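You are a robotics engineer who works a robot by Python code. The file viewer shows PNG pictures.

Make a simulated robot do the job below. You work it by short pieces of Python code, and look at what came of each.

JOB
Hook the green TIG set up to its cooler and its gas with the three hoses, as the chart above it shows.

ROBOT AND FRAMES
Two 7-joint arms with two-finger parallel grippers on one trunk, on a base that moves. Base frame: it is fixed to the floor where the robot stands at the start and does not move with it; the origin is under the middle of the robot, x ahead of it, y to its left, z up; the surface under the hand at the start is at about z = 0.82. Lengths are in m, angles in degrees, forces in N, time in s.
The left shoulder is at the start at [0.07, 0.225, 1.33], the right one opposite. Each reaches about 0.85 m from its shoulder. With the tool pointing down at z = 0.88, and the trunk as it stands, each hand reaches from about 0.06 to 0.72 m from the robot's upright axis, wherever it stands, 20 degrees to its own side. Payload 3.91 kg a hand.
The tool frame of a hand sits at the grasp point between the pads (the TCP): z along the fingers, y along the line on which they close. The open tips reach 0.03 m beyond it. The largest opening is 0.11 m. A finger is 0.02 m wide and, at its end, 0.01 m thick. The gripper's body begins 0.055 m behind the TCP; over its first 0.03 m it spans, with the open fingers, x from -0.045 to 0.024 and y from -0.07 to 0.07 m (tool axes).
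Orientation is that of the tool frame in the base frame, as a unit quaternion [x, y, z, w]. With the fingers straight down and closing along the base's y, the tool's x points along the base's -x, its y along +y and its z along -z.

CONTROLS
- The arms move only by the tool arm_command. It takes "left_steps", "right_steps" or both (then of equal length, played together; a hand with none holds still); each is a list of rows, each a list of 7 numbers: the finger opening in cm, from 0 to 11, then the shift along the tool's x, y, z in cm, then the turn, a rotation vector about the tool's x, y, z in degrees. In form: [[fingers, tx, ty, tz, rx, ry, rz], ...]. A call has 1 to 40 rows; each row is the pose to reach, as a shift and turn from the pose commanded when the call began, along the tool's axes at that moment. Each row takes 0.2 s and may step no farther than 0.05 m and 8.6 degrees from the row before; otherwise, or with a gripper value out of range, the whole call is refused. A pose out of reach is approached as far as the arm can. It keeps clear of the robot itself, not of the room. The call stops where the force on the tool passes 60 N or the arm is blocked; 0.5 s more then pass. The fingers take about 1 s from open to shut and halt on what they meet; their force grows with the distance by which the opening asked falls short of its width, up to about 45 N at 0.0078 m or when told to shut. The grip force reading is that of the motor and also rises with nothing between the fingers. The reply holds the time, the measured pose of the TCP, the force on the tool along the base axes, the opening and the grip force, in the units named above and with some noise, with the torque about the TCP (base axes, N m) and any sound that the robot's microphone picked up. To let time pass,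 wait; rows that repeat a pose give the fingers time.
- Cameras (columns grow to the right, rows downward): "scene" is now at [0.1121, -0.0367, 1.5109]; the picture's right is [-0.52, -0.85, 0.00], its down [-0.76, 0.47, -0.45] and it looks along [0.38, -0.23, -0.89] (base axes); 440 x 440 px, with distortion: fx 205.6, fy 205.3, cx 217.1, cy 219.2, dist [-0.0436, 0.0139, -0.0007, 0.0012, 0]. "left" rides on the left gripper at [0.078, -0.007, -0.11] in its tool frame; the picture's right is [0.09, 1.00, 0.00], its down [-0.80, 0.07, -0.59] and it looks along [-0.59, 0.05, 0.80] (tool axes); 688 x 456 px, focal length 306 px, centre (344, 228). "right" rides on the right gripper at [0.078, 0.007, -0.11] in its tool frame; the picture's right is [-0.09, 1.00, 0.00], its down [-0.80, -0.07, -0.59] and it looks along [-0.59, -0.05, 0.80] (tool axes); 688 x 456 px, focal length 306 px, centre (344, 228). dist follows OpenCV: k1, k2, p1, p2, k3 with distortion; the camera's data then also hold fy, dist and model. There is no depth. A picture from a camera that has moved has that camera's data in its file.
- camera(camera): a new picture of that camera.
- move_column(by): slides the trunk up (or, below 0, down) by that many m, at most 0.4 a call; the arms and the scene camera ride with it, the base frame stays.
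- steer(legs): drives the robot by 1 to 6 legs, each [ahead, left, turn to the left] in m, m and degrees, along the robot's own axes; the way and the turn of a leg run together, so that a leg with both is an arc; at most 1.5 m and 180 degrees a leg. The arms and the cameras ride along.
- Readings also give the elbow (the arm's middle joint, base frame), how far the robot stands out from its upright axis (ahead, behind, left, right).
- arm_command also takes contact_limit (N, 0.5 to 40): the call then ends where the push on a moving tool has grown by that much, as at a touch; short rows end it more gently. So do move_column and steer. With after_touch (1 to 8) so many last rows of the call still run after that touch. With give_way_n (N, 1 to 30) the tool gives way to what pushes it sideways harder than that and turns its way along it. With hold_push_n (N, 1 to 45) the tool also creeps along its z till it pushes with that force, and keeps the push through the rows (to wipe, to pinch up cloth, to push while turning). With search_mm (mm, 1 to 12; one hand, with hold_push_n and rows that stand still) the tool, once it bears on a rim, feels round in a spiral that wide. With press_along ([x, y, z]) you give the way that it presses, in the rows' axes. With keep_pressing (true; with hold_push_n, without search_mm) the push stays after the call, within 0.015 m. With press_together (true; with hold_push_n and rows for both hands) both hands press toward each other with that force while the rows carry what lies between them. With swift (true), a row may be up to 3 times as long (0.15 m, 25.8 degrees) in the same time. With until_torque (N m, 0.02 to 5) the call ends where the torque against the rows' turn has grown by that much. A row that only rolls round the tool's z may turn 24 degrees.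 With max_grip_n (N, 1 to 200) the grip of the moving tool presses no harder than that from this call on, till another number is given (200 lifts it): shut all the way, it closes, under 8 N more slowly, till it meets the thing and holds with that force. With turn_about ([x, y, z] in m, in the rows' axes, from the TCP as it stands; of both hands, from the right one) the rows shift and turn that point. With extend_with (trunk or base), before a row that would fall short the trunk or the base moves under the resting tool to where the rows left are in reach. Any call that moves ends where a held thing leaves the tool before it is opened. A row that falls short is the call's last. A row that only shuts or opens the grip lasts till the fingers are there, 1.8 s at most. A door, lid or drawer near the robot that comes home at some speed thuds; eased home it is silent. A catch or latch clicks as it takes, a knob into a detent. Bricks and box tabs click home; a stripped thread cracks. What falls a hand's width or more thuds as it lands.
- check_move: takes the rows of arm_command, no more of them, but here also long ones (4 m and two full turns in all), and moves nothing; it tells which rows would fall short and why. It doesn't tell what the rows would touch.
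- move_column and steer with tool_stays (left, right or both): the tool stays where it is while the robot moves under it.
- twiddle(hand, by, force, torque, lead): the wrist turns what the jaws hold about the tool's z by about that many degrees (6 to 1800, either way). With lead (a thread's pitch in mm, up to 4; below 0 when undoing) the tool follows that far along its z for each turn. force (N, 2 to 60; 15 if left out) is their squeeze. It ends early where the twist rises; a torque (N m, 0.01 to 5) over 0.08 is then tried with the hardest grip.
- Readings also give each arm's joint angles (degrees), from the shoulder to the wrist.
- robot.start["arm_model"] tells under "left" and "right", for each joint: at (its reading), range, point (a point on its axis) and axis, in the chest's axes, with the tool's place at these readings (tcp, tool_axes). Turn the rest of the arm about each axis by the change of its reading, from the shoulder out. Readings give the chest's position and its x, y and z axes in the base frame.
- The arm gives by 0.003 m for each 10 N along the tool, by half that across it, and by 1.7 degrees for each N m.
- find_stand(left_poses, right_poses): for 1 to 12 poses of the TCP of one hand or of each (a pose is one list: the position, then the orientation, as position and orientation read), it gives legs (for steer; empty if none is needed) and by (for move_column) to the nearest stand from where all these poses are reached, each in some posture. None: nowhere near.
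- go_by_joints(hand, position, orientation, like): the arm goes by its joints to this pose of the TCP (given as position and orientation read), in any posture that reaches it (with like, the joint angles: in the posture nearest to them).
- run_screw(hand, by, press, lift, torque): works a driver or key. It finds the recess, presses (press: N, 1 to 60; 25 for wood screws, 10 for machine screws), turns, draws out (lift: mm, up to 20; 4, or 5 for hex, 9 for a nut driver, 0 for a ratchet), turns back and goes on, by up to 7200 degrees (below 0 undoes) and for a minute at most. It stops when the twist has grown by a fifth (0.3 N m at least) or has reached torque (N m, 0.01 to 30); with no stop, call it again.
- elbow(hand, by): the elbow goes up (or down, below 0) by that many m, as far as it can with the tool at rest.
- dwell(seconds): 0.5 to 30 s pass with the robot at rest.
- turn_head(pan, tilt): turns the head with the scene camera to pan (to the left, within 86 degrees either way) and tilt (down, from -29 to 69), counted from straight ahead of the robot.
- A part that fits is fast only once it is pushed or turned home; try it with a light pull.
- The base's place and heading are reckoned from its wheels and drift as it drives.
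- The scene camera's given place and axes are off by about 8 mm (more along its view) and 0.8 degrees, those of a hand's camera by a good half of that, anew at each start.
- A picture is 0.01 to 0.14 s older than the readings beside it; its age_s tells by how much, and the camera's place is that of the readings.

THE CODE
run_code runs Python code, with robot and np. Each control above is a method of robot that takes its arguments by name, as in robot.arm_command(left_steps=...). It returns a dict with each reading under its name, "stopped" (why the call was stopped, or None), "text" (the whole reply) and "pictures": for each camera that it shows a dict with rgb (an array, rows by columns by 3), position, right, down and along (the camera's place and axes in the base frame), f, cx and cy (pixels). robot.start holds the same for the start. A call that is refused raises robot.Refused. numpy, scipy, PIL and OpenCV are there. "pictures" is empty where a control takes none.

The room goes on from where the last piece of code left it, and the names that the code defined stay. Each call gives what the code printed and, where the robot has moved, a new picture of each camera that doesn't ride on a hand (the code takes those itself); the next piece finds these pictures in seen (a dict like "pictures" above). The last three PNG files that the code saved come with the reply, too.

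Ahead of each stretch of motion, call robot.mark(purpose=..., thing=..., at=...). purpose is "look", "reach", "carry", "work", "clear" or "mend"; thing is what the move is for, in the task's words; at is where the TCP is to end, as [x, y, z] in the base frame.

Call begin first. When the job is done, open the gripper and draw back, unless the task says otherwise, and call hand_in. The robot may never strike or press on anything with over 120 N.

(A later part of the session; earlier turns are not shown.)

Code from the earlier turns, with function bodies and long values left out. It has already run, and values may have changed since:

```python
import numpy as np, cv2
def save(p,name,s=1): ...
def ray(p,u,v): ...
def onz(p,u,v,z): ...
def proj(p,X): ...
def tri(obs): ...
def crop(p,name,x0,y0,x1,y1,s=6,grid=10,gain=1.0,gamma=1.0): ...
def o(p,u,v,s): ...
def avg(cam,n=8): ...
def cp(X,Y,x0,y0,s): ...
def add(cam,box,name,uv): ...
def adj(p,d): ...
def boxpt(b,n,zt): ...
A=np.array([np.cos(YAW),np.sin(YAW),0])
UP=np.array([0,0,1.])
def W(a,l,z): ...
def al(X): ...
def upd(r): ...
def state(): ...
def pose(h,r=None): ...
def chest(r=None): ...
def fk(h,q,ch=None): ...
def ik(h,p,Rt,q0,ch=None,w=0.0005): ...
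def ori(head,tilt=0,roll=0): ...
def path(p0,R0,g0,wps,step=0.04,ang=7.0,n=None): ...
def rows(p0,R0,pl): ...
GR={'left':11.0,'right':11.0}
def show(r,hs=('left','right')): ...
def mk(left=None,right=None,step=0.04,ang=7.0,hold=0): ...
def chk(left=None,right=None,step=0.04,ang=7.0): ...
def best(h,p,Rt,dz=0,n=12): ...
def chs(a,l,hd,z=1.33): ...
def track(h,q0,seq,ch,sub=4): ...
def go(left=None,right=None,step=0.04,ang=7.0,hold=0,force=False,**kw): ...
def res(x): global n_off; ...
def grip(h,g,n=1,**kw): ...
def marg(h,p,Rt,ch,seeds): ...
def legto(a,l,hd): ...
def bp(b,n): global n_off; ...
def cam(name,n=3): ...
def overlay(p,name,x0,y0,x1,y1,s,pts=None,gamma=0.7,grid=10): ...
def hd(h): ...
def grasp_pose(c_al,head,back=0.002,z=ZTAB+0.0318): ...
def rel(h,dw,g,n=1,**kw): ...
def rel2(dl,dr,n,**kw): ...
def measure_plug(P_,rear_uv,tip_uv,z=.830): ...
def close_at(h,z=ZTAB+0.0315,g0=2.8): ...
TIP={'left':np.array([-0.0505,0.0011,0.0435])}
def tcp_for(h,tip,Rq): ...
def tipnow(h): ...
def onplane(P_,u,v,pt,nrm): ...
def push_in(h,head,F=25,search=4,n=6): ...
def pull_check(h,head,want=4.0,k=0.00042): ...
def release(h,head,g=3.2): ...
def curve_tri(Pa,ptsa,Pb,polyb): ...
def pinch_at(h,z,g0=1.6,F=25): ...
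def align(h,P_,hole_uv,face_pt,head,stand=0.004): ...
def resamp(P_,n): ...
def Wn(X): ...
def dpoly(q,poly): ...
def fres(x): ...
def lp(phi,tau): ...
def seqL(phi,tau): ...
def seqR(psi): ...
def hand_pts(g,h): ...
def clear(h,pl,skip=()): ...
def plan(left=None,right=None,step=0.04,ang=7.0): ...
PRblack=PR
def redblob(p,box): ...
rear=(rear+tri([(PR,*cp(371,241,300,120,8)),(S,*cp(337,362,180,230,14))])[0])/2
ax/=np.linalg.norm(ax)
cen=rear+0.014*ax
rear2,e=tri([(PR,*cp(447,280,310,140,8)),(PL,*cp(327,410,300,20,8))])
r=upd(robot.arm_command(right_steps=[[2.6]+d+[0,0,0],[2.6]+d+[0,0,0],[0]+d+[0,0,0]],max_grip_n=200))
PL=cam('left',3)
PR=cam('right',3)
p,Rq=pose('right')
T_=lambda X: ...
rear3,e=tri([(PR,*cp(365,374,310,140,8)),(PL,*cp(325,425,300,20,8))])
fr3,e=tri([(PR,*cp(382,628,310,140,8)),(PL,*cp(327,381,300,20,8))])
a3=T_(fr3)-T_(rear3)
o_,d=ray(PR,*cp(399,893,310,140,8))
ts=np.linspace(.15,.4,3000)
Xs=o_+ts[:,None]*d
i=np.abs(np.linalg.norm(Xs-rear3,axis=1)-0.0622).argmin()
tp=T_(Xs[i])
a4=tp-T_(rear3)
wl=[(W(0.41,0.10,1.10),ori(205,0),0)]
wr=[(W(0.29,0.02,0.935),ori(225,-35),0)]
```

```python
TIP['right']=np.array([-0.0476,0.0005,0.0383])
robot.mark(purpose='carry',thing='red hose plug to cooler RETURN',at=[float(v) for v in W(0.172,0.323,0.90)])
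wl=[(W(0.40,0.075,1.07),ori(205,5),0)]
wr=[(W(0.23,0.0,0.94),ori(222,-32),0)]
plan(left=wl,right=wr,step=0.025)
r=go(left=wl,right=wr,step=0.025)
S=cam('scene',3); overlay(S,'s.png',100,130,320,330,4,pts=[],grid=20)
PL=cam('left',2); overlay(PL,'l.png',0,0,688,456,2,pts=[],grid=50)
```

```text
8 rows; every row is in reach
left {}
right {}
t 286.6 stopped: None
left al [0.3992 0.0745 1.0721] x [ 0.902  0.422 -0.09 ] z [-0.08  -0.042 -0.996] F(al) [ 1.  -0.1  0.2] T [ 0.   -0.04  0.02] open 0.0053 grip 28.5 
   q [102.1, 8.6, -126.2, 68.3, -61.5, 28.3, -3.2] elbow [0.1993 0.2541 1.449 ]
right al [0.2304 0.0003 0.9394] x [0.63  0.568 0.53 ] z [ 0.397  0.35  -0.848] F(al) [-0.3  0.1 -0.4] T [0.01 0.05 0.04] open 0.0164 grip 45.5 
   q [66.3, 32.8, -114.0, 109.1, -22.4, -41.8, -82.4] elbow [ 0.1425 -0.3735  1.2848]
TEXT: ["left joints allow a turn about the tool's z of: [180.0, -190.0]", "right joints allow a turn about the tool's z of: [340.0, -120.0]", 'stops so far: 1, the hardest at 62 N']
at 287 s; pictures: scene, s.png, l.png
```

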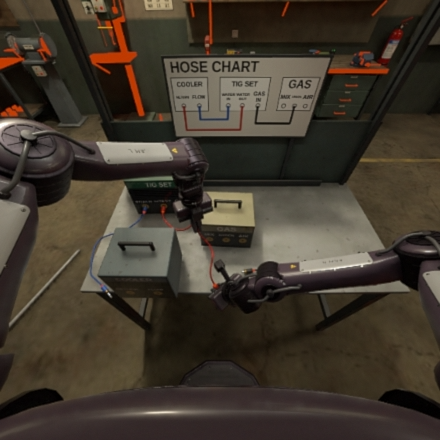

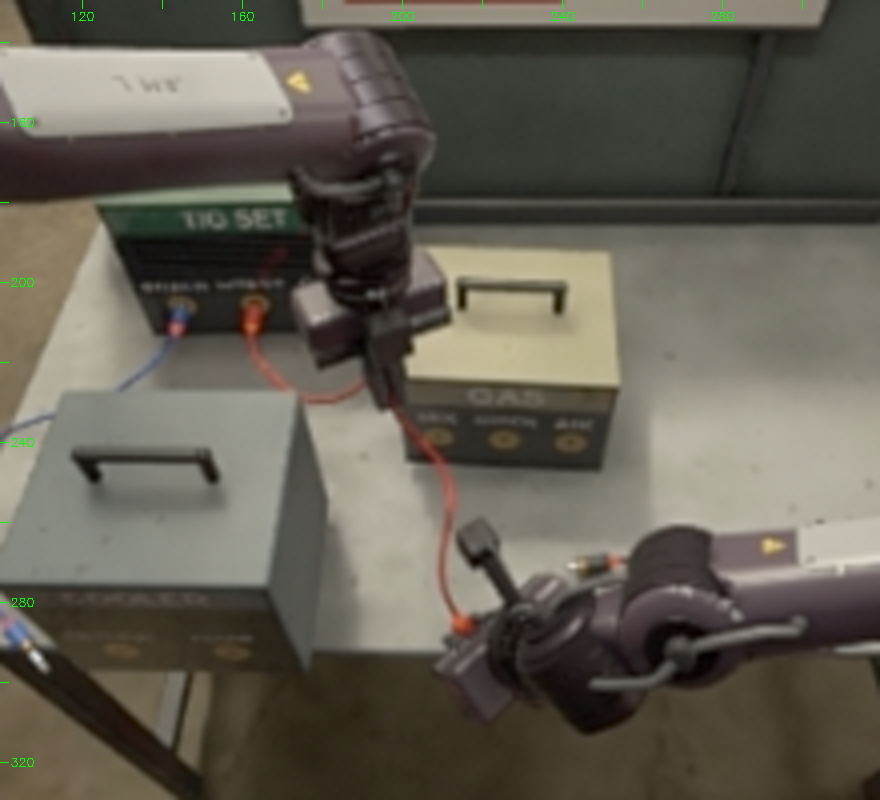

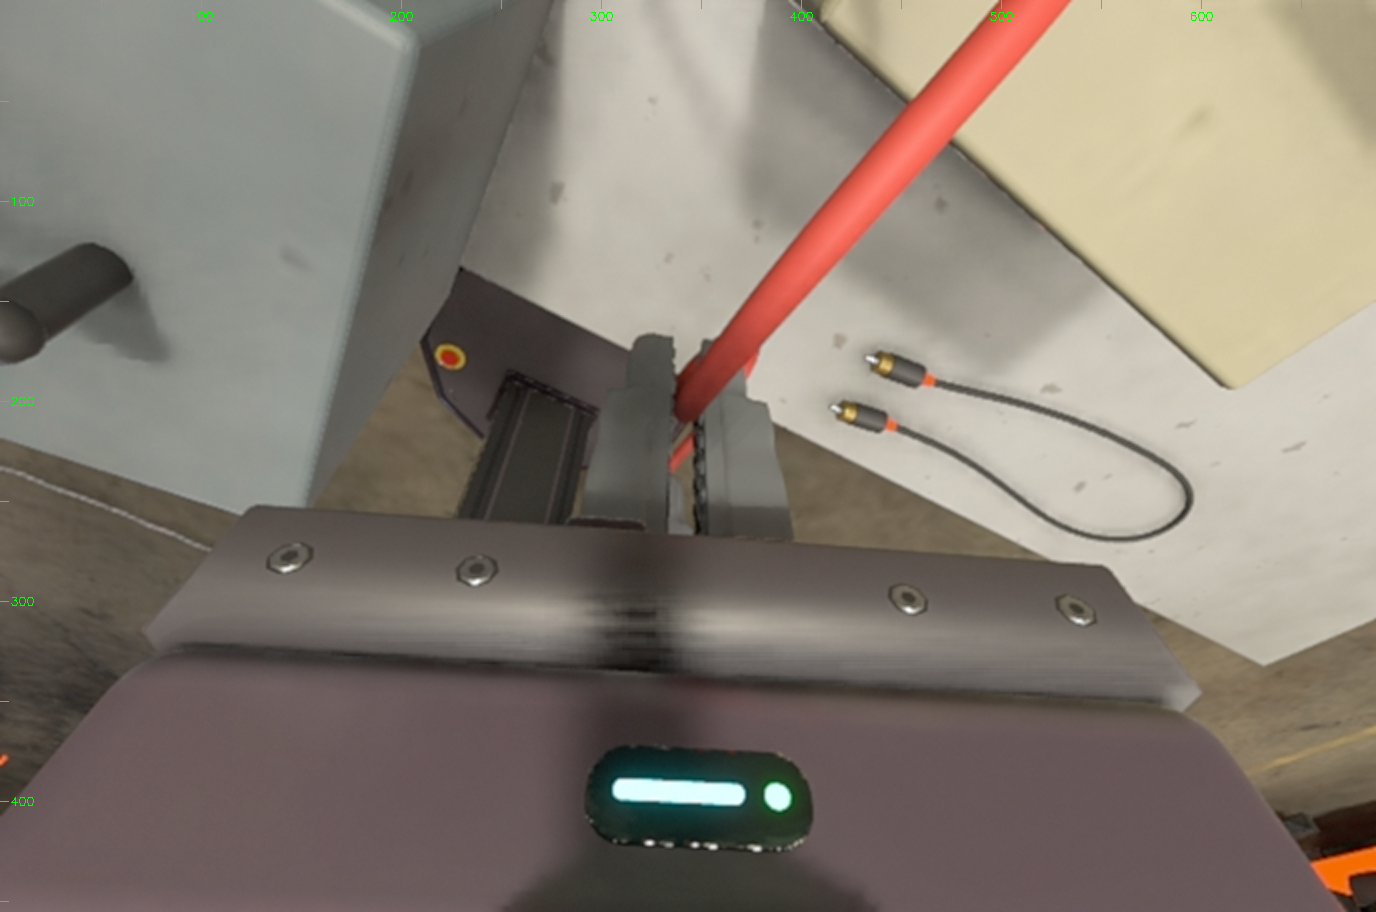

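```python
robot.mark(purpose='clear',thing='red hose',at=[float(v) for v in W(0.33,0.17,1.2)])
r=grip('left',4.5)
robot.mark(purpose='carry',thing='red hose plug to cooler RETURN',at=[float(v) for v in W(0.172,0.323,0.90)])
wl=[(W(0.40,0.085,1.15),ori(210,5),4.5),(W(0.30,0.19,1.21),ori(255,10),4.5)]
wr=[(W(0.17,-0.005,0.935),ori(180,-5),0),(W(0.135,0.03,0.92),ori(110,18),0)]
plan(left=wl,right=wr,step=0.03)
r=go(left=wl,right=wr,step=0.03)
S=cam('scene',3); overlay(S,'s.png',80,130,320,350,4,pts=[],grid=20)
```

```text
t 287.6 stopped: None
left al [0.3987 0.0747 1.0703] x [ 0.901  0.423 -0.09 ] z [-0.08  -0.042 -0.996] F(al) [ 0.1  0.6 -0.6] T [-0.01 -0.04 -0.01] open 0.0456 grip 0.0 
   q [102.1, 8.6, -126.3, 68.3, -61.5, 28.3, -3.2] elbow [0.1993 0.2541 1.449 ]
TEXT: ["left joints allow a turn about the tool's z of: [180.0, -190.0]", 'stops so far: 1, the hardest at 62 N']
20 rows; every row is in reach
left {}
right {}
t 292.9 stopped: None
left al [0.3002 0.1892 1.212 ] x [ 0.266  0.948 -0.174] z [-0.044 -0.168 -0.985] F(al) [-0.3  0.1 -0.3] T [-0.03  0.06  0.  ] open 0.0456 grip 0.0 
   q [123.5, 46.0, -118.8, 107.1, -72.3, 27.6, 44.5] elbow [0.095  0.4301 1.5139]
right al [0.1349 0.0292 0.9176] x [ 0.332 -0.892 -0.306] z [-0.104  0.288 -0.952] F(al) [0.3 0.1 0.1] T [0.01 0.01 0.04] open 0.0164 grip 44.8 
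   q [50.2, 24.5, -90.9, 100.5, -61.9, -26.7, 43.0] elbow [ 0.1231 -0.3304  1.2174]
TEXT: ["left joints allow a turn about the tool's z of: [220.0, -130.0]", "right joints allow a turn about the tool's z of: [140.0, -250.0]", 'stops so far: 1, the hardest at 62 N']
at 293 s; pictures: scene, s.png
```

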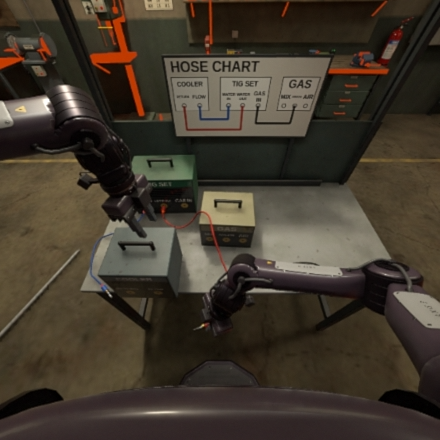

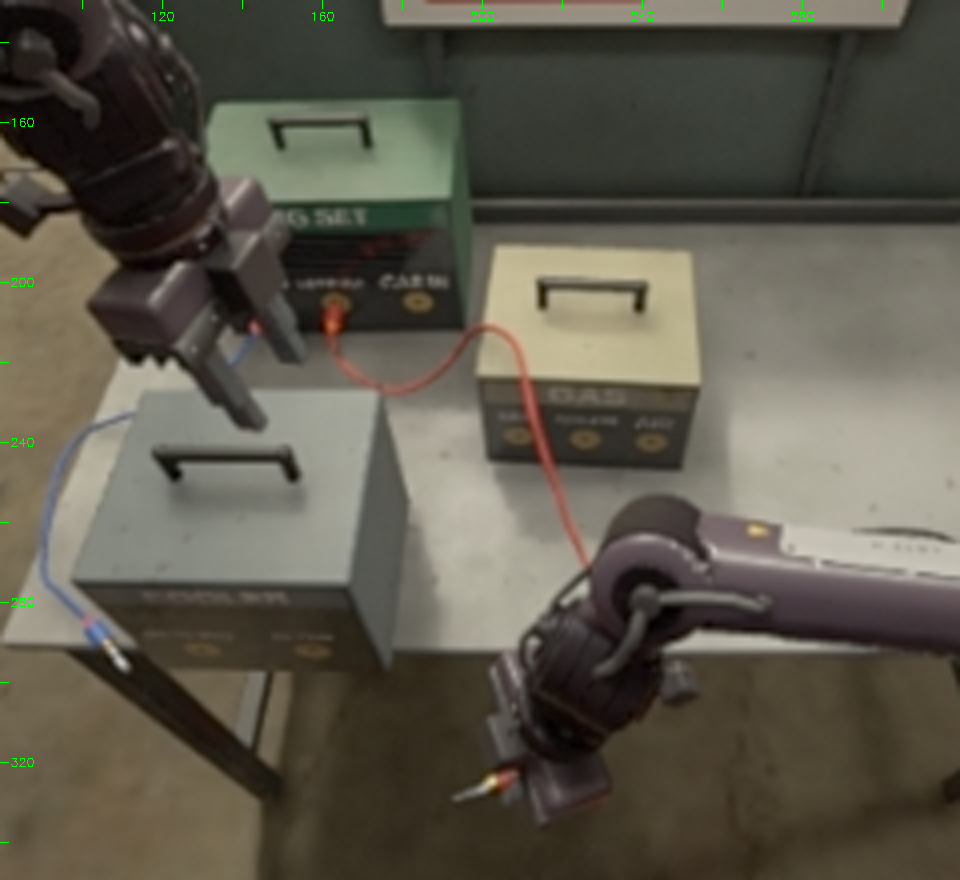

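```python
qR=state()['right_joint angles']; qL=state()['left_joint angles']
for st in [(-0.2,0.26,10,1.40),(-0.19,0.28,5,1.40),(-0.19,0.30,0,1.40),(-0.18,0.27,10,1.40)]:
    ch=chs(*st); p0=al(fk('right',qR,ch)[0])
    o_=track('right',qR,[(W(0.12,0.32,0.91),ori(40,22)),(W(0.165,0.323,0.903),ori(0,22)),(W(0.2,0.323,0.90),ori(0,22))],ch)
    print(st,p0.round(3),[(float(a_),b_) for a_,b_,_ in o_],o_[1][2])
```

```text
(-0.2, 0.26, 10, 1.4) [0.089 0.341 0.923] [(0.0, 35), (0.0, 34), (0.0, 37)] [20, 21, -68, 98, -29, -80, 107]
(-0.19, 0.28, 5, 1.4) [0.105 0.335 0.923] [(0.0, 35), (0.0, 35), (0.0, 38)] [20, 21, -71, 99, -27, -79, 104]
(-0.19, 0.3, 0, 1.4) [0.109 0.329 0.923] [(0.0, 35), (0.0, 37), (0.0, 39)] [21, 21, -72, 99, -28, -78, 100]
(-0.18, 0.27, 10, 1.4) [0.109 0.351 0.923] [(0.0, 32), (0.0, 33), (0.0, 36)] [18, 24, -71, 102, -24, -81, 105]
at 293 s; pictures: none, as the robot has not moved
```

```python
leg=legto(-0.185,0.28,0); print(leg)
r=upd(robot.steer(legs=[leg],contact_limit=8)); show(r); print(r['robot x, y, heading'],al(np.array(r['chest position'])))
S=cam('scene',4); overlay(S,'s.png',120,130,360,370,4,pts=[W(0.237,0.323,0.88),W(0.237,0.221,0.88),W(0.237,0.163,1.015),W(0.237,0.379,1.015),W(0.466,-0.027,0.88),W(0.666,0.172,0.88)],grid=20)
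```

```text
[-0.02245841482275203, 0.2798855969080546, 0.0]
t 299.3 stopped: None
left al [0.2752 0.4775 1.2106] x [ 0.261  0.949 -0.177] z [-0.047 -0.171 -0.984] F(al) [-0.1 -0.4 -0.7] T [ 0.01 -0.03  0.01] open 0.0456 grip 0.1 
   q [123.4, 46.0, -118.8, 107.0, -72.3, 27.6, 44.5] elbow [0.067  0.7153 1.5125]
right al [0.1071 0.3169 0.9182] x [ 0.338 -0.89  -0.306] z [-0.105  0.287 -0.952] F(al) [-0.4  0.3 -0.9] T [0.03 0.02 0.01] open 0.0164 grip 44.9 
   q [50.2, 24.6, -90.8, 100.6, -61.9, -26.8, 43.1] elbow [ 0.0975 -0.0412  1.2156]
TEXT: ['stops so far: 1, the hardest at 62 N']
[-0.0851, 0.3358, -19.5] [-0.1853  0.2871  1.3964]
at 299 s; pictures: scene, s.png
```

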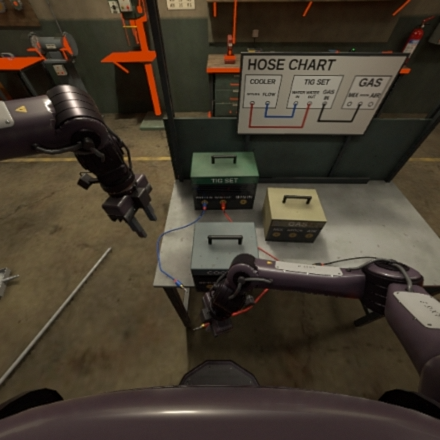

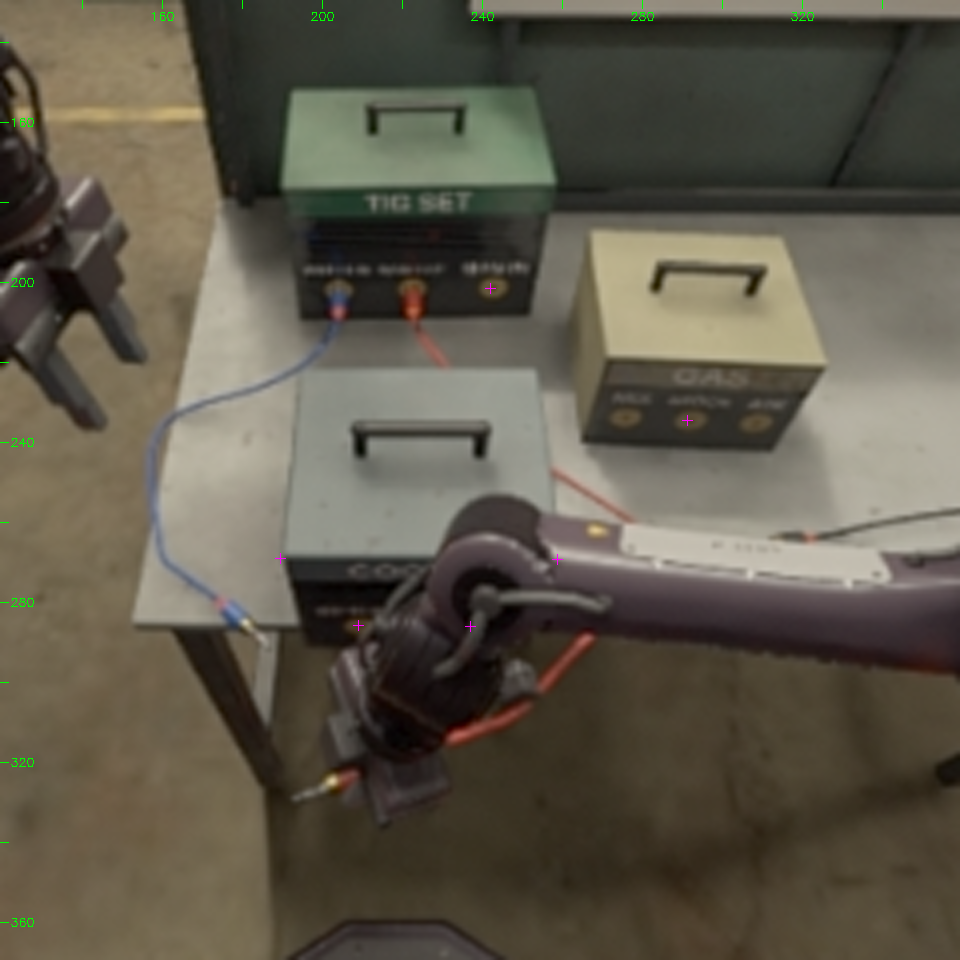

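```python
Ri=ori(0,22); tgt=tcp_for('right',W(0.222,0.323,0.884),Ri); print(al(tgt))
wr=[(W(0.13,0.32,0.908),ori(35,22),0),(tgt,Ri,0)]
plan(right=wr,step=0.025)
r=go(right=wr,step=0.025)
PR=cam('right',3); overlay(PR,'r.png',0,0,688,456,2,pts=[tipnow('right'),W(0.237,0.323,0.88),W(0.237,0.221,0.88)],grid=50)
overlay(PR,'r2.png',310,170,410,280,8,pts=[tipnow('right')],grid=10)
```

```text
[0.1635 0.3225 0.9017]
18 rows; every row is in reach
right {'cooler': (0.047, 9, 12)}
t 303.2 stopped: None
right al [0.1632 0.322  0.9028] x [-0.928  0.    -0.373] z [ 0.373 -0.004 -0.928] F(al) [-1.1  0.7 -0.4] T [ 0.01 -0.03  0.02] open 0.0166 grip 45.7 
   q [22.4, 18.5, -72.8, 98.1, -30.7, -79.3, 104.3] elbow [-0.0003 -0.0139  1.1298]
TEXT: ["right joints allow a turn about the tool's z of: [180.0, -310.0]", 'stops so far: 1, the hardest at 62 N']
at 303 s; pictures: scene, r.png, r2.png
```

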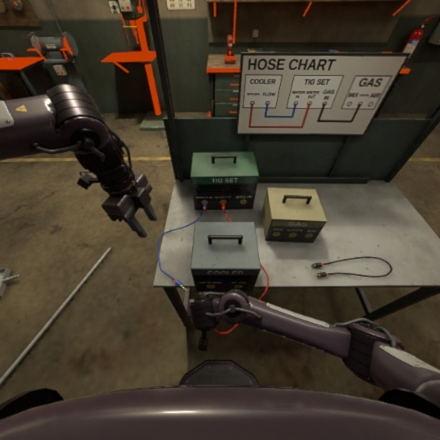

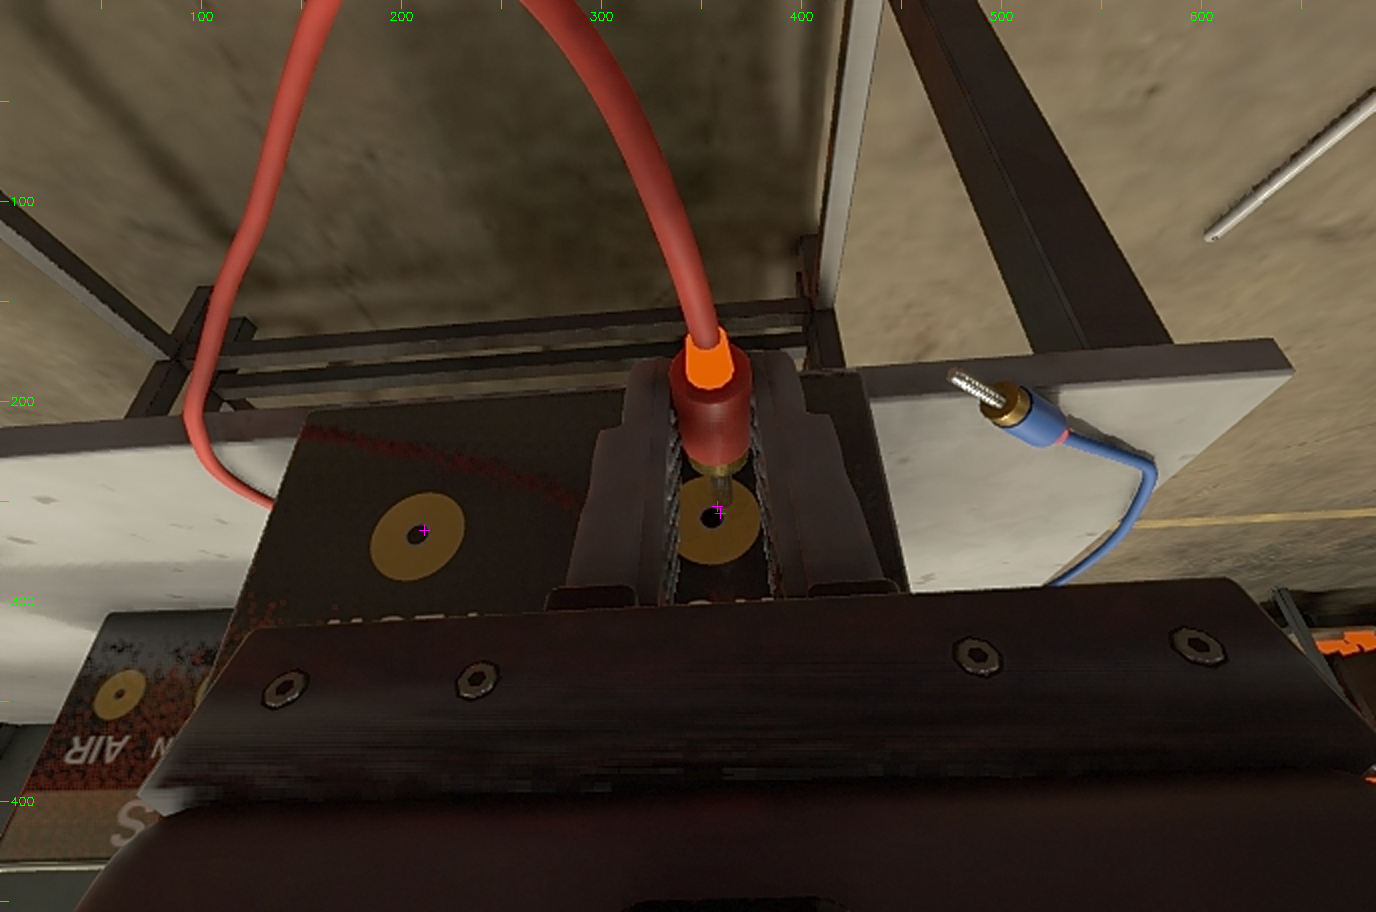

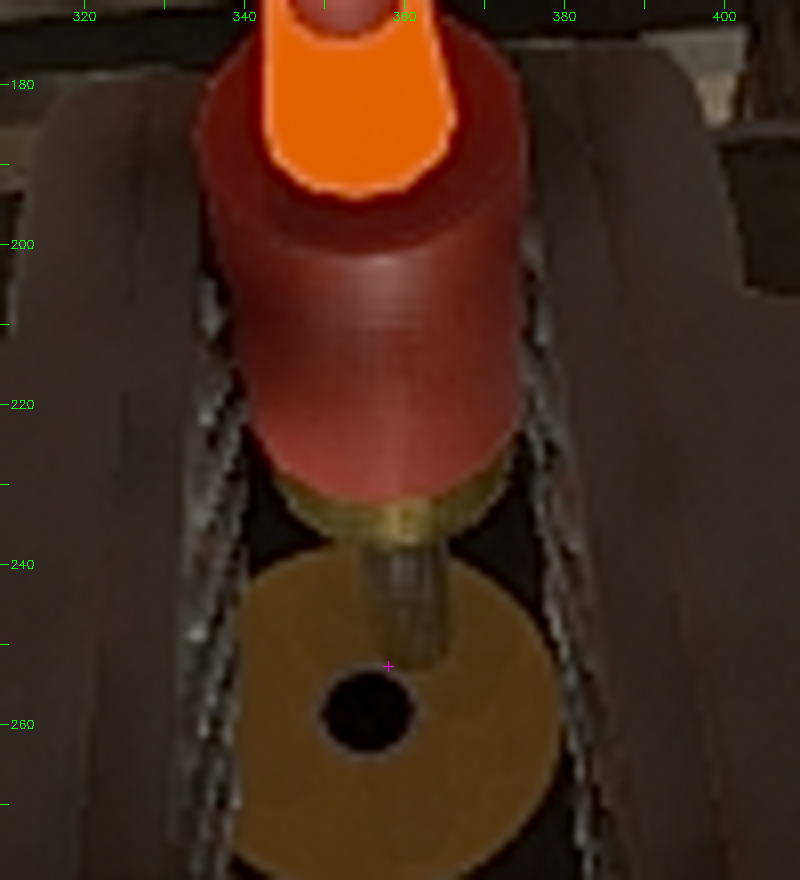

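```python
def retip(h,P_,uv):
    p,Rq=pose(h); o_,d=ray(P_,*uv); X=o_+d*((tipnow(h)-o_)@d); TIP[h]=Rq.inv().apply(X-p); print('TIP',TIP[h].round(4))
retip('right',PR,cp(412,645,310,170,8))
hu=cp(367,712,310,170,8); fu=cp(417,535,0,0,2)
for uv in (hu,fu): print(al(onplane(PR,*uv,W(0.237,0.3,0.88),A)))
for uv in [(306,411),(862,374)]: print('bottom corner',al(onz(PR,*cp(*uv,0,0,2),0.821)))
for uv in [(0,457),(1295,369)]: print('table edge',al(onz(PR,*cp(*uv,0,0,2),0.821)))
print(al(tipnow('right')))
```

```text
TIP [-0.0465  0.0025  0.0393]
[0.237  0.32   0.8815]
[0.237  0.219  0.8816]
bottom corner [0.2413 0.1564 0.821 ]
bottom corner [0.2437 0.3798 0.821 ]
table edge [0.2582 0.0006 0.821 ]
table edge [0.2603 0.5473 0.821 ]
[0.221  0.3243 0.8837]
at 303 s; pictures: none, as the robot has not moved
```

```python
hole=align('right',PR,hu,W(0.2405,0.32,0.88),0)
robot.mark(purpose='work',thing='red hose plug into cooler RETURN',at=[float(v) for v in tcp_for('right',hole+0.026*A,pose('right')[1])])
r=push_in('right',0)
PR=cam('right',2); overlay(PR,'r2.png',290,150,430,300,6,pts=[],grid=20)
```

```text
hole [0.2405 0.3198 0.8798] shift [ 0.0155 -0.0045 -0.004 ]
t 304.2 stopped: None
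right al [0.1789 0.3186 0.8986] x [-0.926 -0.004 -0.377] z [ 0.377 -0.003 -0.926] F(al) [-0.3 -1.3 -0.6] T [-0.03 -0.01  0.01] open 0.0166 grip 44.9 
   q [23.1, 18.4, -71.4, 96.1, -31.1, -77.5, 102.9] elbow [ 0.0001 -0.0133  1.1311]
TEXT: ["right joints allow a turn about the tool's z of: [180.0, -310.0]", 'stops so far: 1, the hardest at 62 N']
t 308.8 stopped: stopped in row 6 (right hand): it sank and bears again, or is held from two sides; the commanded pose is now the measured one
right al [0.2089 0.3182 0.9002] x [-0.934 -0.003 -0.358] z [ 0.358 -0.011 -0.934] F(al) [-6.1  0.2  2. ] T [-0.06 -0.16 -0.07] open 0.0163 grip 45.4 
   q [22.6, 15.3, -65.1, 91.6, -34.0, -76.7, 99.1] elbow [0.0032 0.0009 1.1274]
TEXT: ["right joints allow a turn about the tool's z of: [180.0, -360.0]", 'the right tool went since the first touch: [0.0172, -0.0058, 0.001]', 'heard: snap', 'stops so far: 1, the hardest at 62 N', 'stopped in row 6 (right hand): it sank and bears again, or is held from two sides; the commanded pose is now the measured one']
tip [0.2664 0.3204 0.8801] moved [ 0.0295 -0.0007  0.0004]
at 309 s; pictures: scene, r2.png
```

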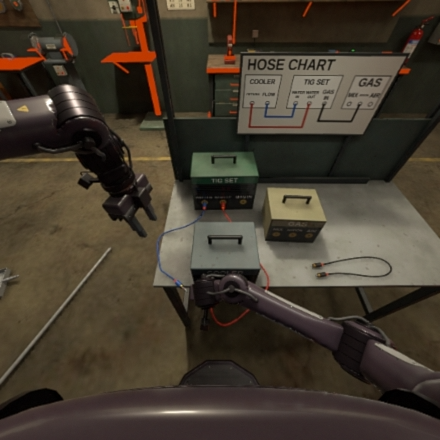

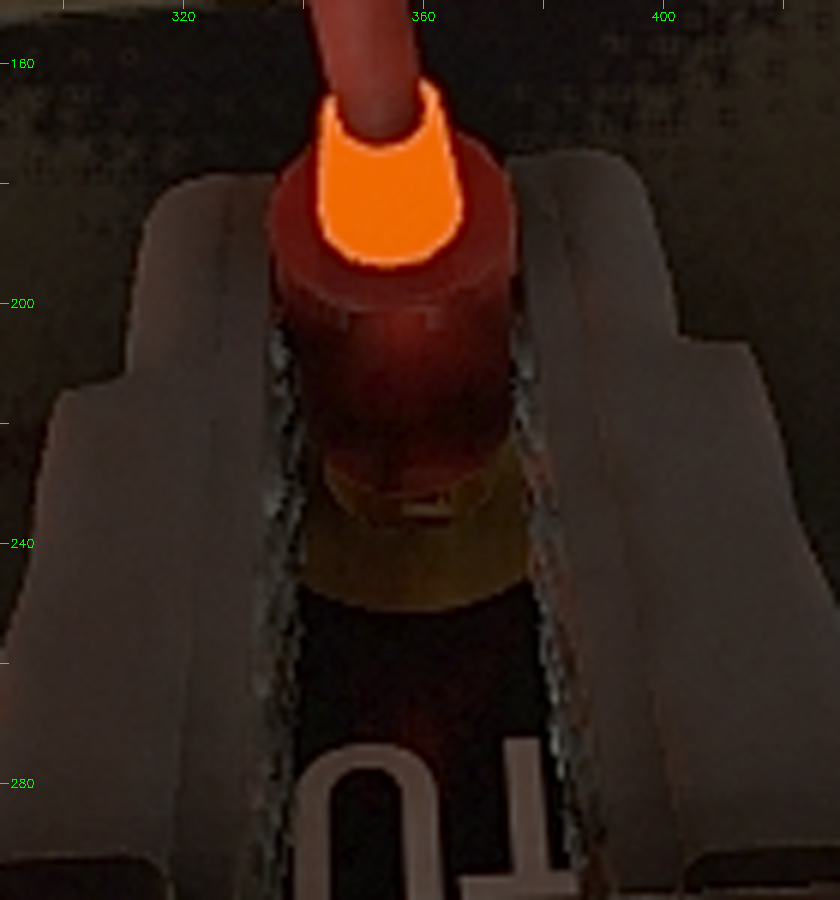

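```python
r=pull_check('right',0)
```

```text
t 309.8 stopped: None
right al [0.2088 0.3182 0.9001] x [-0.932 -0.003 -0.361] z [ 0.361 -0.01  -0.932] F(al) [ 5.   1.  -1.2] T [ 0.02 -0.16  0.02] open 0.0163 grip 45.4 
   q [22.6, 15.7, -65.5, 92.1, -33.5, -76.7, 99.2] elbow [ 0.0036 -0.0024  1.1276]
TEXT: ["right joints allow a turn about the tool's z of: [180.0, -360.0]", 'stops so far: 1, the hardest at 62 N']
pull 0.0043 moved [-0.0001 -0.     -0.0001]
at 310 s; pictures: scene
```

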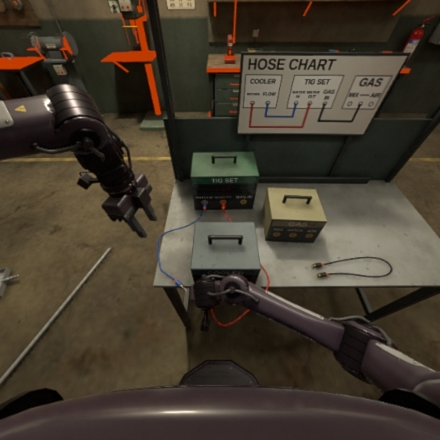

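```python
robot.mark(purpose='clear',thing='red hose plug',at=[float(v) for v in W(0.16,0.27,1.04)])
r=release('right',0)
for uv in [((682,192),(597,191)),((677,280),(590,278))]:
    measure_plug(PRblack,cp(*uv[0],0,0,2),cp(*uv[1],0,0,2),0.831)
qR=state()['right_joint angles']
g1,R1_=grasp_pose((0.346,-0.118),101); g2,R2_=grasp_pose((0.302,-0.125),100)
seq=[(g1+0.06*UP,R1_),(g1,R1_),(W(0.38,-0.05,0.92),ori(30,22)),(W(0.425,-0.025,0.90),ori(-3,22)),(W(0.33,-0.12,0.95),ori(90,22)),(g2,R2_),(W(0.33,0.03,1.02),ori(60,22)),(W(0.56,0.14,1.06),ori(10,18)),(W(0.6,0.17,0.91),ori(2,22)),(W(0.635,0.172,0.90),ori(2,22))]
for st in [(-0.05,0.0,10,1.40),(-0.05,0.05,0,1.40),(-0.05,0.1,0,1.40),(-0.05,0.1,10,1.40),(-0.05,0.1,10,1.33),(-0.05,0.18,0,1.40),(-0.05,0.18,0,1.33),(-0.02,0.05,15,1.36)]:
    o_=track('right',[50,24,-91,100,-62,-27,43],seq,chs(*st),sub=3)
    print(st,[(float(a_),b_) for a_,b_,_ in o_],o_[3][2],o_[-1][2])
```

```text
t 310.6 stopped: None
right al [0.2091 0.3173 0.9002] x [-0.935 -0.002 -0.354] z [ 0.354 -0.012 -0.935] F(al) [-0.7  0.4 -0.3] T [-0.01 -0.    0.  ] open 0.0324 grip 0.0 
   q [22.2, 15.2, -64.5, 91.6, -34.2, -76.7, 98.8] elbow [0.0006 0.0018 1.1265]
TEXT: ["right joints allow a turn about the tool's z of: [180.0, -360.0]", 'stops so far: 1, the hardest at 62 N']
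rear [ 0.3505 -0.1363  0.831 ] tip [ 0.3444 -0.094   0.831 ] len 0.0428 head 98.2
rear [ 0.307  -0.1422  0.831 ] tip [ 0.3007 -0.0989  0.831 ] len 0.0437 head 98.2
(-0.05, 0.0, 10, 1.4) [(0.0, 35), (0.0, 42), (0.0, 37), (0.0, 35), (0.0, 30), (0.0, 42), (0.0, 17), (0.0, 15), (1.4, 1), (4.0, 1)] [29, 31, -61, 91, -48, -64, 119] [55, -21, -32, 7, 0, -42, 45]
(-0.05, 0.05, 0, 1.4) [(0.0, 29), (0.0, 35), (0.0, 39), (0.0, 37), (0.0, 25), (0.0, 34), (0.0, 18), (0.0, 12), (2.5, 1), (5.0, 1)] [32, 28, -64, 88, -46, -61, 110] [52, -22, -42, 13, -8, -42, 51]
(-0.05, 0.1, 0, 1.4) [(0.0, 29), (0.0, 35), (0.0, 39), (0.0, 37), (0.0, 27), (0.0, 36), (0.0, 21), (0.0, 17), (0.3, 1), (3.0, 1)] [34, 36, -66, 92, -46, -55, 112] [54, -22, -32, 8, -2, -42, 38]
(-0.05, 0.1, 10, 1.4) [(0.0, 38), (0.0, 44), (0.0, 32), (0.0, 39), (0.0, 31), (0.0, 47), (0.0, 16), (0.0, 13), (0.0, 18), (0.0, 9)] [34, 49, -70, 100, -45, -52, 123] [54, -13, -31, 11, -7, -46, 45]
(-0.05, 0.1, 10, 1.33) [(0.0, 29), (0.0, 36), (0.0, 22), (0.0, 21), (0.0, 22), (0.0, 34), (0.0, 8), (0.0, 17), (0.0, 24), (0.0, 14)] [48, 52, -77, 109, -63, -48, 144] [75, -8, -112, 23, -53, -4, 135]
(-0.05, 0.18, 0, 1.4) [(0.0, 28), (0.0, 34), (0.0, 38), (0.0, 41), (0.0, 29), (0.0, 36), (0.0, 21), (0.0, 16), (0.0, 15), (0.5, 5)] [36, 48, -70, 95, -42, -45, 110] [55, -17, -23, 7, 0, -43, 27]
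(-0.05, 0.18, 0, 1.33) [(0.0, 22), (0.0, 29), (0.0, 28), (0.0, 27), (0.0, 23), (0.0, 32), (0.0, 13), (0.0, 19), (0.0, 21), (0.0, 8)] [52, 53, -79, 105, -57, -42, 129] [75, -14, -124, 19, -48, 7, 135]
(-0.02, 0.05, 15, 1.36) [(0.0, 27), (0.0, 37), (0.0, 20), (0.0, 22), (0.0, 16), (0.0, 31), (0.0, 7), (0.0, 12), (0.0, 24), (0.0, 18)] [36, 49, -70, 109, -62, -58, 146] [70, -4, -100, 28, -53, -18, 134]
at 311 s; pictures: scene
```

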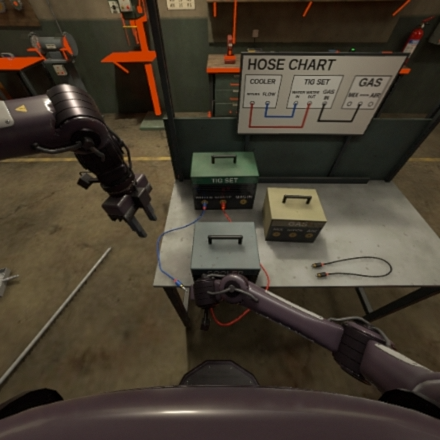

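```python
for st in [(0.0,0.10,12,1.40),(0.0,0.12,10,1.40),(0.0,0.06,15,1.40)]:
    o_=track('right',[50,24,-91,100,-62,-27,43],seq,chs(*st),sub=3)
    print(st,[(float(a_),b_) for a_,b_,_ in o_],o_[3][2],o_[-1][2])
p,Rq=pose('right')
wr=[(p-0.05*Rq.apply([0,0,1]),Rq,3.2),(W(0.16,0.24,1.05),ori(35,22),3.6),(W(0.14,0.06,1.09),ori(85,22),3.6)]
wl=[(W(0.20,0.62,1.20),ori(285,15),4.5)]
plan(left=wl,right=wr)
```

```text
(0.0, 0.1, 12, 1.4) [(0.0, 34), (0.0, 44), (0.0, 23), (0.0, 35), (0.0, 23), (0.0, 39), (0.0, 7), (0.0, 10), (0.0, 28), (0.0, 24)] [30, 55, -74, 109, -40, -56, 126] [67, 1, -106, 38, -48, -18, 137]
(0.0, 0.12, 10, 1.4) [(0.0, 36), (0.0, 47), (0.0, 24), (0.0, 35), (0.0, 24), (0.0, 41), (0.0, 7), (0.0, 13), (0.0, 27), (0.0, 24)] [31, 56, -75, 109, -38, -54, 124] [68, 2, -109, 40, -47, -16, 138]
(0.0, 0.06, 15, 1.4) [(0.0, 31), (0.0, 41), (0.0, 23), (0.0, 35), (0.0, 20), (0.0, 36), (0.0, 9), (0.0, 9), (0.0, 28), (0.0, 21)] [26, 51, -69, 108, -43, -61, 130] [65, -2, -100, 31, -49, -21, 134]
16 rows; right hand would fall short: row 13, 14, 15, 16 (row 13: the arm would meet the robot's body; short by 0.003 m and 1.0 degrees; another posture of the arm reaches the last pose; with extend_with the robot looks for a place from which the rows are in reach)
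left {}
right {'cooler': (0.009, 0, 18)}
at 311 s; pictures: scene
```

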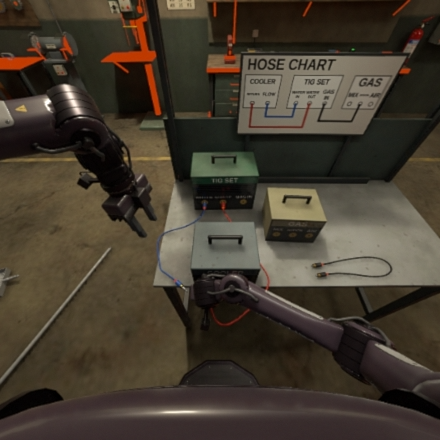

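```python
wr=[(p-0.055*Rq.apply([0,0,1]),Rq,3.2),(W(0.14,0.20,0.98),ori(30,22),3.6),(W(0.105,-0.035,0.965),ori(88,22),3.6)]
plan(left=wl,right=wr)
r=go(left=wl,right=wr)
robot.mark(purpose='reach',thing='black hose plug',at=[float(v) for v in g1])
leg=legto(0.0,0.11,11); print(leg)
r=upd(robot.steer(legs=[leg])); show(r); print(r['robot x, y, heading'],al(np.array(r['chest position'])))
S=cam('scene',4); overlay(S,'s.png',80,130,400,400,3,pts=[W(0.237,0.163,1.015),W(0.237,0.379,1.015),W(0.466,-0.027,0.88),W(0.666,0.172,0.88)],grid=20)
PR=cam('right',3); overlay(PR,'r.png',0,0,688,456,2,pts=[W(0.3505,-0.1363,0.831),W(0.307,-0.1422,0.831),W(0.466,-0.027,0.88)],grid=50)
```

```text
16 rows; every row is in reach
left {}
right {'cooler': (0.009, 0, 18)}
t 315.0 stopped: None
left al [0.1989 0.6198 1.1998] x [-0.256  0.932 -0.255] z [ 0.069 -0.246 -0.967] F(al) [ 0.  -0.1  1.4] T [ 0.   -0.01 -0.03] open 0.0456 grip 0.0 
   q [136.9, 83.4, -126.9, 119.3, -84.4, 18.5, 51.4] elbow [-0.0824  0.8092  1.4253]
right al [ 0.1039 -0.0324  0.9655] x [-0.033 -0.926 -0.377] z [ 0.019  0.377 -0.926] F(al) [ 0.1 -0.5  0.7] T [-0.01  0.01  0.  ] open 0.0355 grip 0.0 
   q [-28.0, 94.4, -15.4, 117.8, -39.0, 4.9, 24.1] elbow [-0.0898 -0.2378  1.4002]
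TEXT: ["left joints allow a turn about the tool's z of: [220.0, -120.0]", "right joints allow a turn about the tool's z of: [150.0, -220.0]", 'stops so far: 1, the hardest at 62 N']
[0.17647967150886035, -0.19522508970353059, 10.5]
t 317.5 stopped: None
left al [0.3229 0.5136 1.1986] x [-0.427  0.867 -0.257] z [ 0.112 -0.231 -0.966] F(al) [ 0.3  0.  -0.2] T [-0.02  0.02 -0.01] open 0.0456 grip 0.2 
   q [136.8, 83.4, -126.9, 119.3, -84.3, 18.4, 51.4] elbow [0.0115 0.6437 1.4233]
right al [ 0.3536 -0.1448  0.9639] x [ 0.145 -0.914 -0.378] z [-0.058  0.374 -0.926] F(al) [0.  0.5 0.4] T [0. 0. 0.] open 0.0355 grip 0.0 
   q [-28.0, 94.3, -15.4, 117.6, -39.1, 5.0, 23.9] elbow [ 0.2027 -0.3821  1.4016]
TEXT: ['stops so far: 1, the hardest at 62 N']
[0.0425, 0.1039, -8.7] [0.0067 0.1122 1.3954]
at 317 s; pictures: scene, s.png, r.png
```

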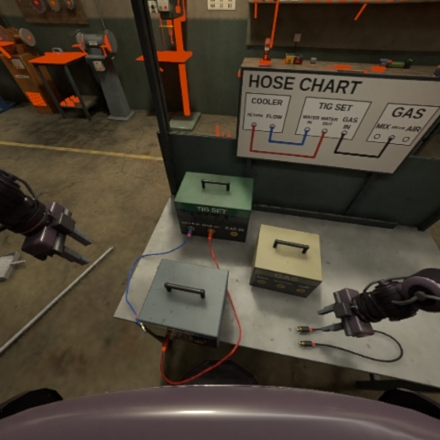

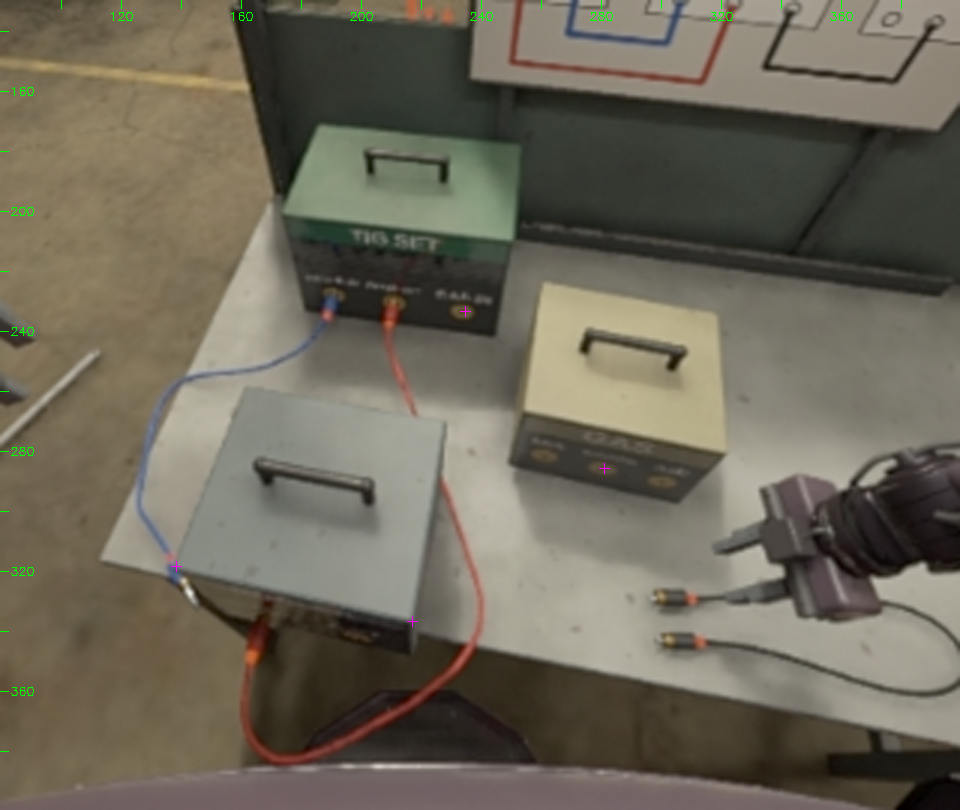

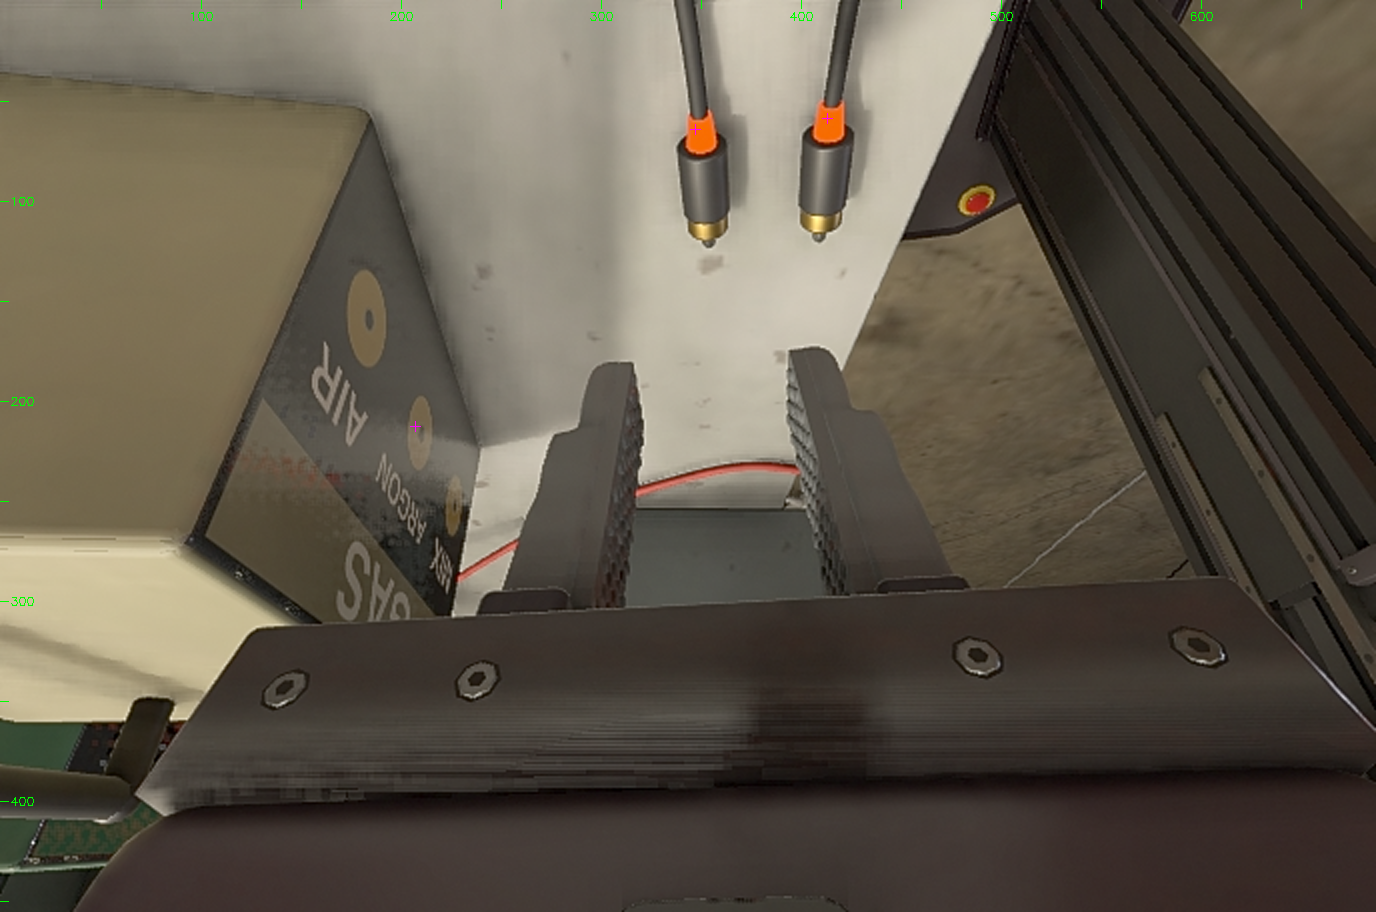

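```python
rear,head=measure_plug(PR,cp(702,148,0,0,2),cp(709,242,0,0,2),0.831)
head=98.5
cen=al(rear+0.014*hd(head))
gp,Rg=grasp_pose(cen,head); gp=gp-0.0015*Rg.apply([0,1,0])
wr=[(gp-0.035*Rg.apply([0,0,1]),Rg,3.2)]
plan(right=wr,step=0.025)
r=go(right=wr,step=0.025)
PR=cam('right',3); overlay(PR,'r.png',280,100,480,300,5,pts=[rear,rear+0.043*hd(head)],grid=20)
```

```text
rear [ 0.3476 -0.1296  0.831 ] tip [ 0.3415 -0.0902  0.831 ] len 0.0399 head 98.7
6 rows; every row is in reach
right {'gas': (0.048, 5, 13), 'table': (0.033, 5, 3)}
t 319.1 stopped: None
right al [ 0.35   -0.1398  0.8874] x [ 0.14  -0.916 -0.375] z [-0.056  0.371 -0.927] F(al) [-0.   0.3  0.2] T [-0.04  0.04 -0.06] open 0.0322 grip 0.0 
   q [-17.3, 69.5, -20.9, 103.8, -52.4, -6.1, 7.5] elbow [ 0.1557 -0.3694  1.2802]
TEXT: ["right joints allow a turn about the tool's z of: [180.0, -180.0]", 'stops so far: 1, the hardest at 62 N']
at 319 s; pictures: scene, r.png
```

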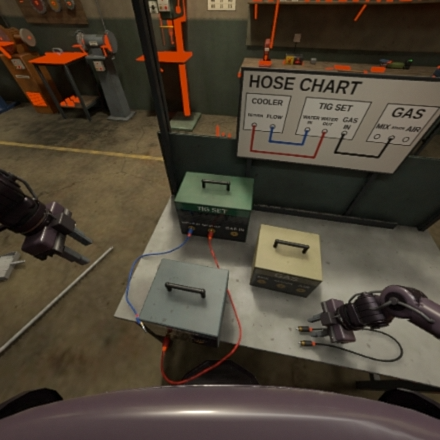

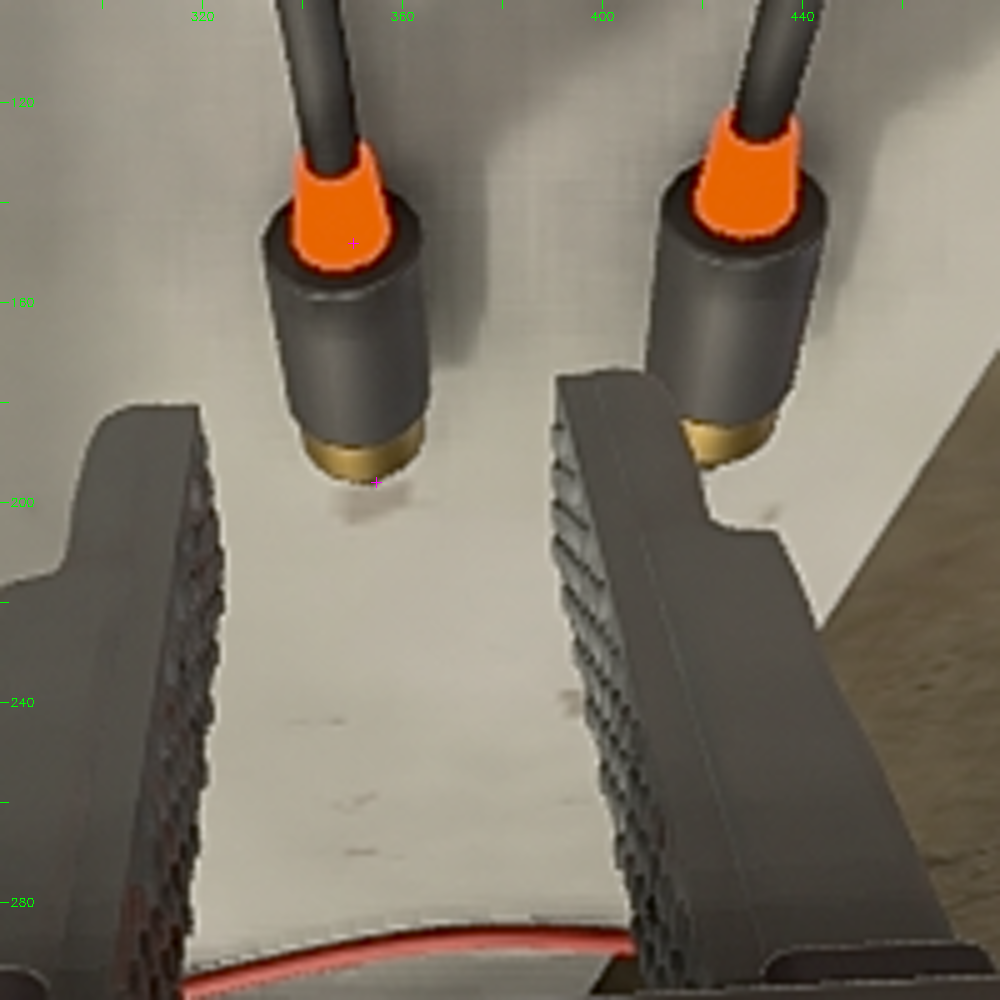

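```python
rear=onz(PR,*cp(343,241,280,100,5),0.8303); print(al(rear)); rear_b2=onz(PR,*cp(745,212,280,100,5),0.8303); print(al(rear_b2))
gp,Rg=grasp_pose(al(rear+0.014*hd(head)),head); gp=gp-0.0015*Rg.apply([0,1,0])
r=go(right=[(gp+0.004*UP,Rg,3.2)],step=0.02)
r=close_at('right')
PR=cam('right',3); overlay(PR,'r.png',310,140,410,270,8,pts=[],grid=10)
```

```text
[ 0.3486 -0.1292  0.8303]
[ 0.3052 -0.135   0.8303]
t 320.5 stopped: None
right al [ 0.348  -0.1267  0.8564] x [ 0.14  -0.916 -0.375] z [-0.056  0.371 -0.927] F(al) [-0.2 -0.8 -0.2] T [ 0.03 -0.01 -0.02] open 0.0322 grip 0.1 
   q [-13.2, 63.1, -25.1, 98.6, -52.4, -9.5, 3.3] elbow [ 0.1566 -0.3558  1.2511]
TEXT: ["right joints allow a turn about the tool's z of: [190.0, -180.0]", 'stops so far: 1, the hardest at 62 N']
t 321.8 stopped: None
right al [ 0.349  -0.1261  0.8532] x [ 0.134 -0.917 -0.375] z [-0.055  0.371 -0.927] F(al) [ 0.2 -0.5 -0.8] T [0.01 0.01 0.02] open 0.0161 grip 44.9 
   q [-13.0, 62.5, -25.4, 97.8, -52.0, -9.6, 2.9] elbow [ 0.154  -0.3558  1.2484]
TEXT: ["right joints allow a turn about the tool's z of: [190.0, -180.0]", 'stops so far: 1, the hardest at 62 N']
at 322 s; pictures: scene, r.png
```

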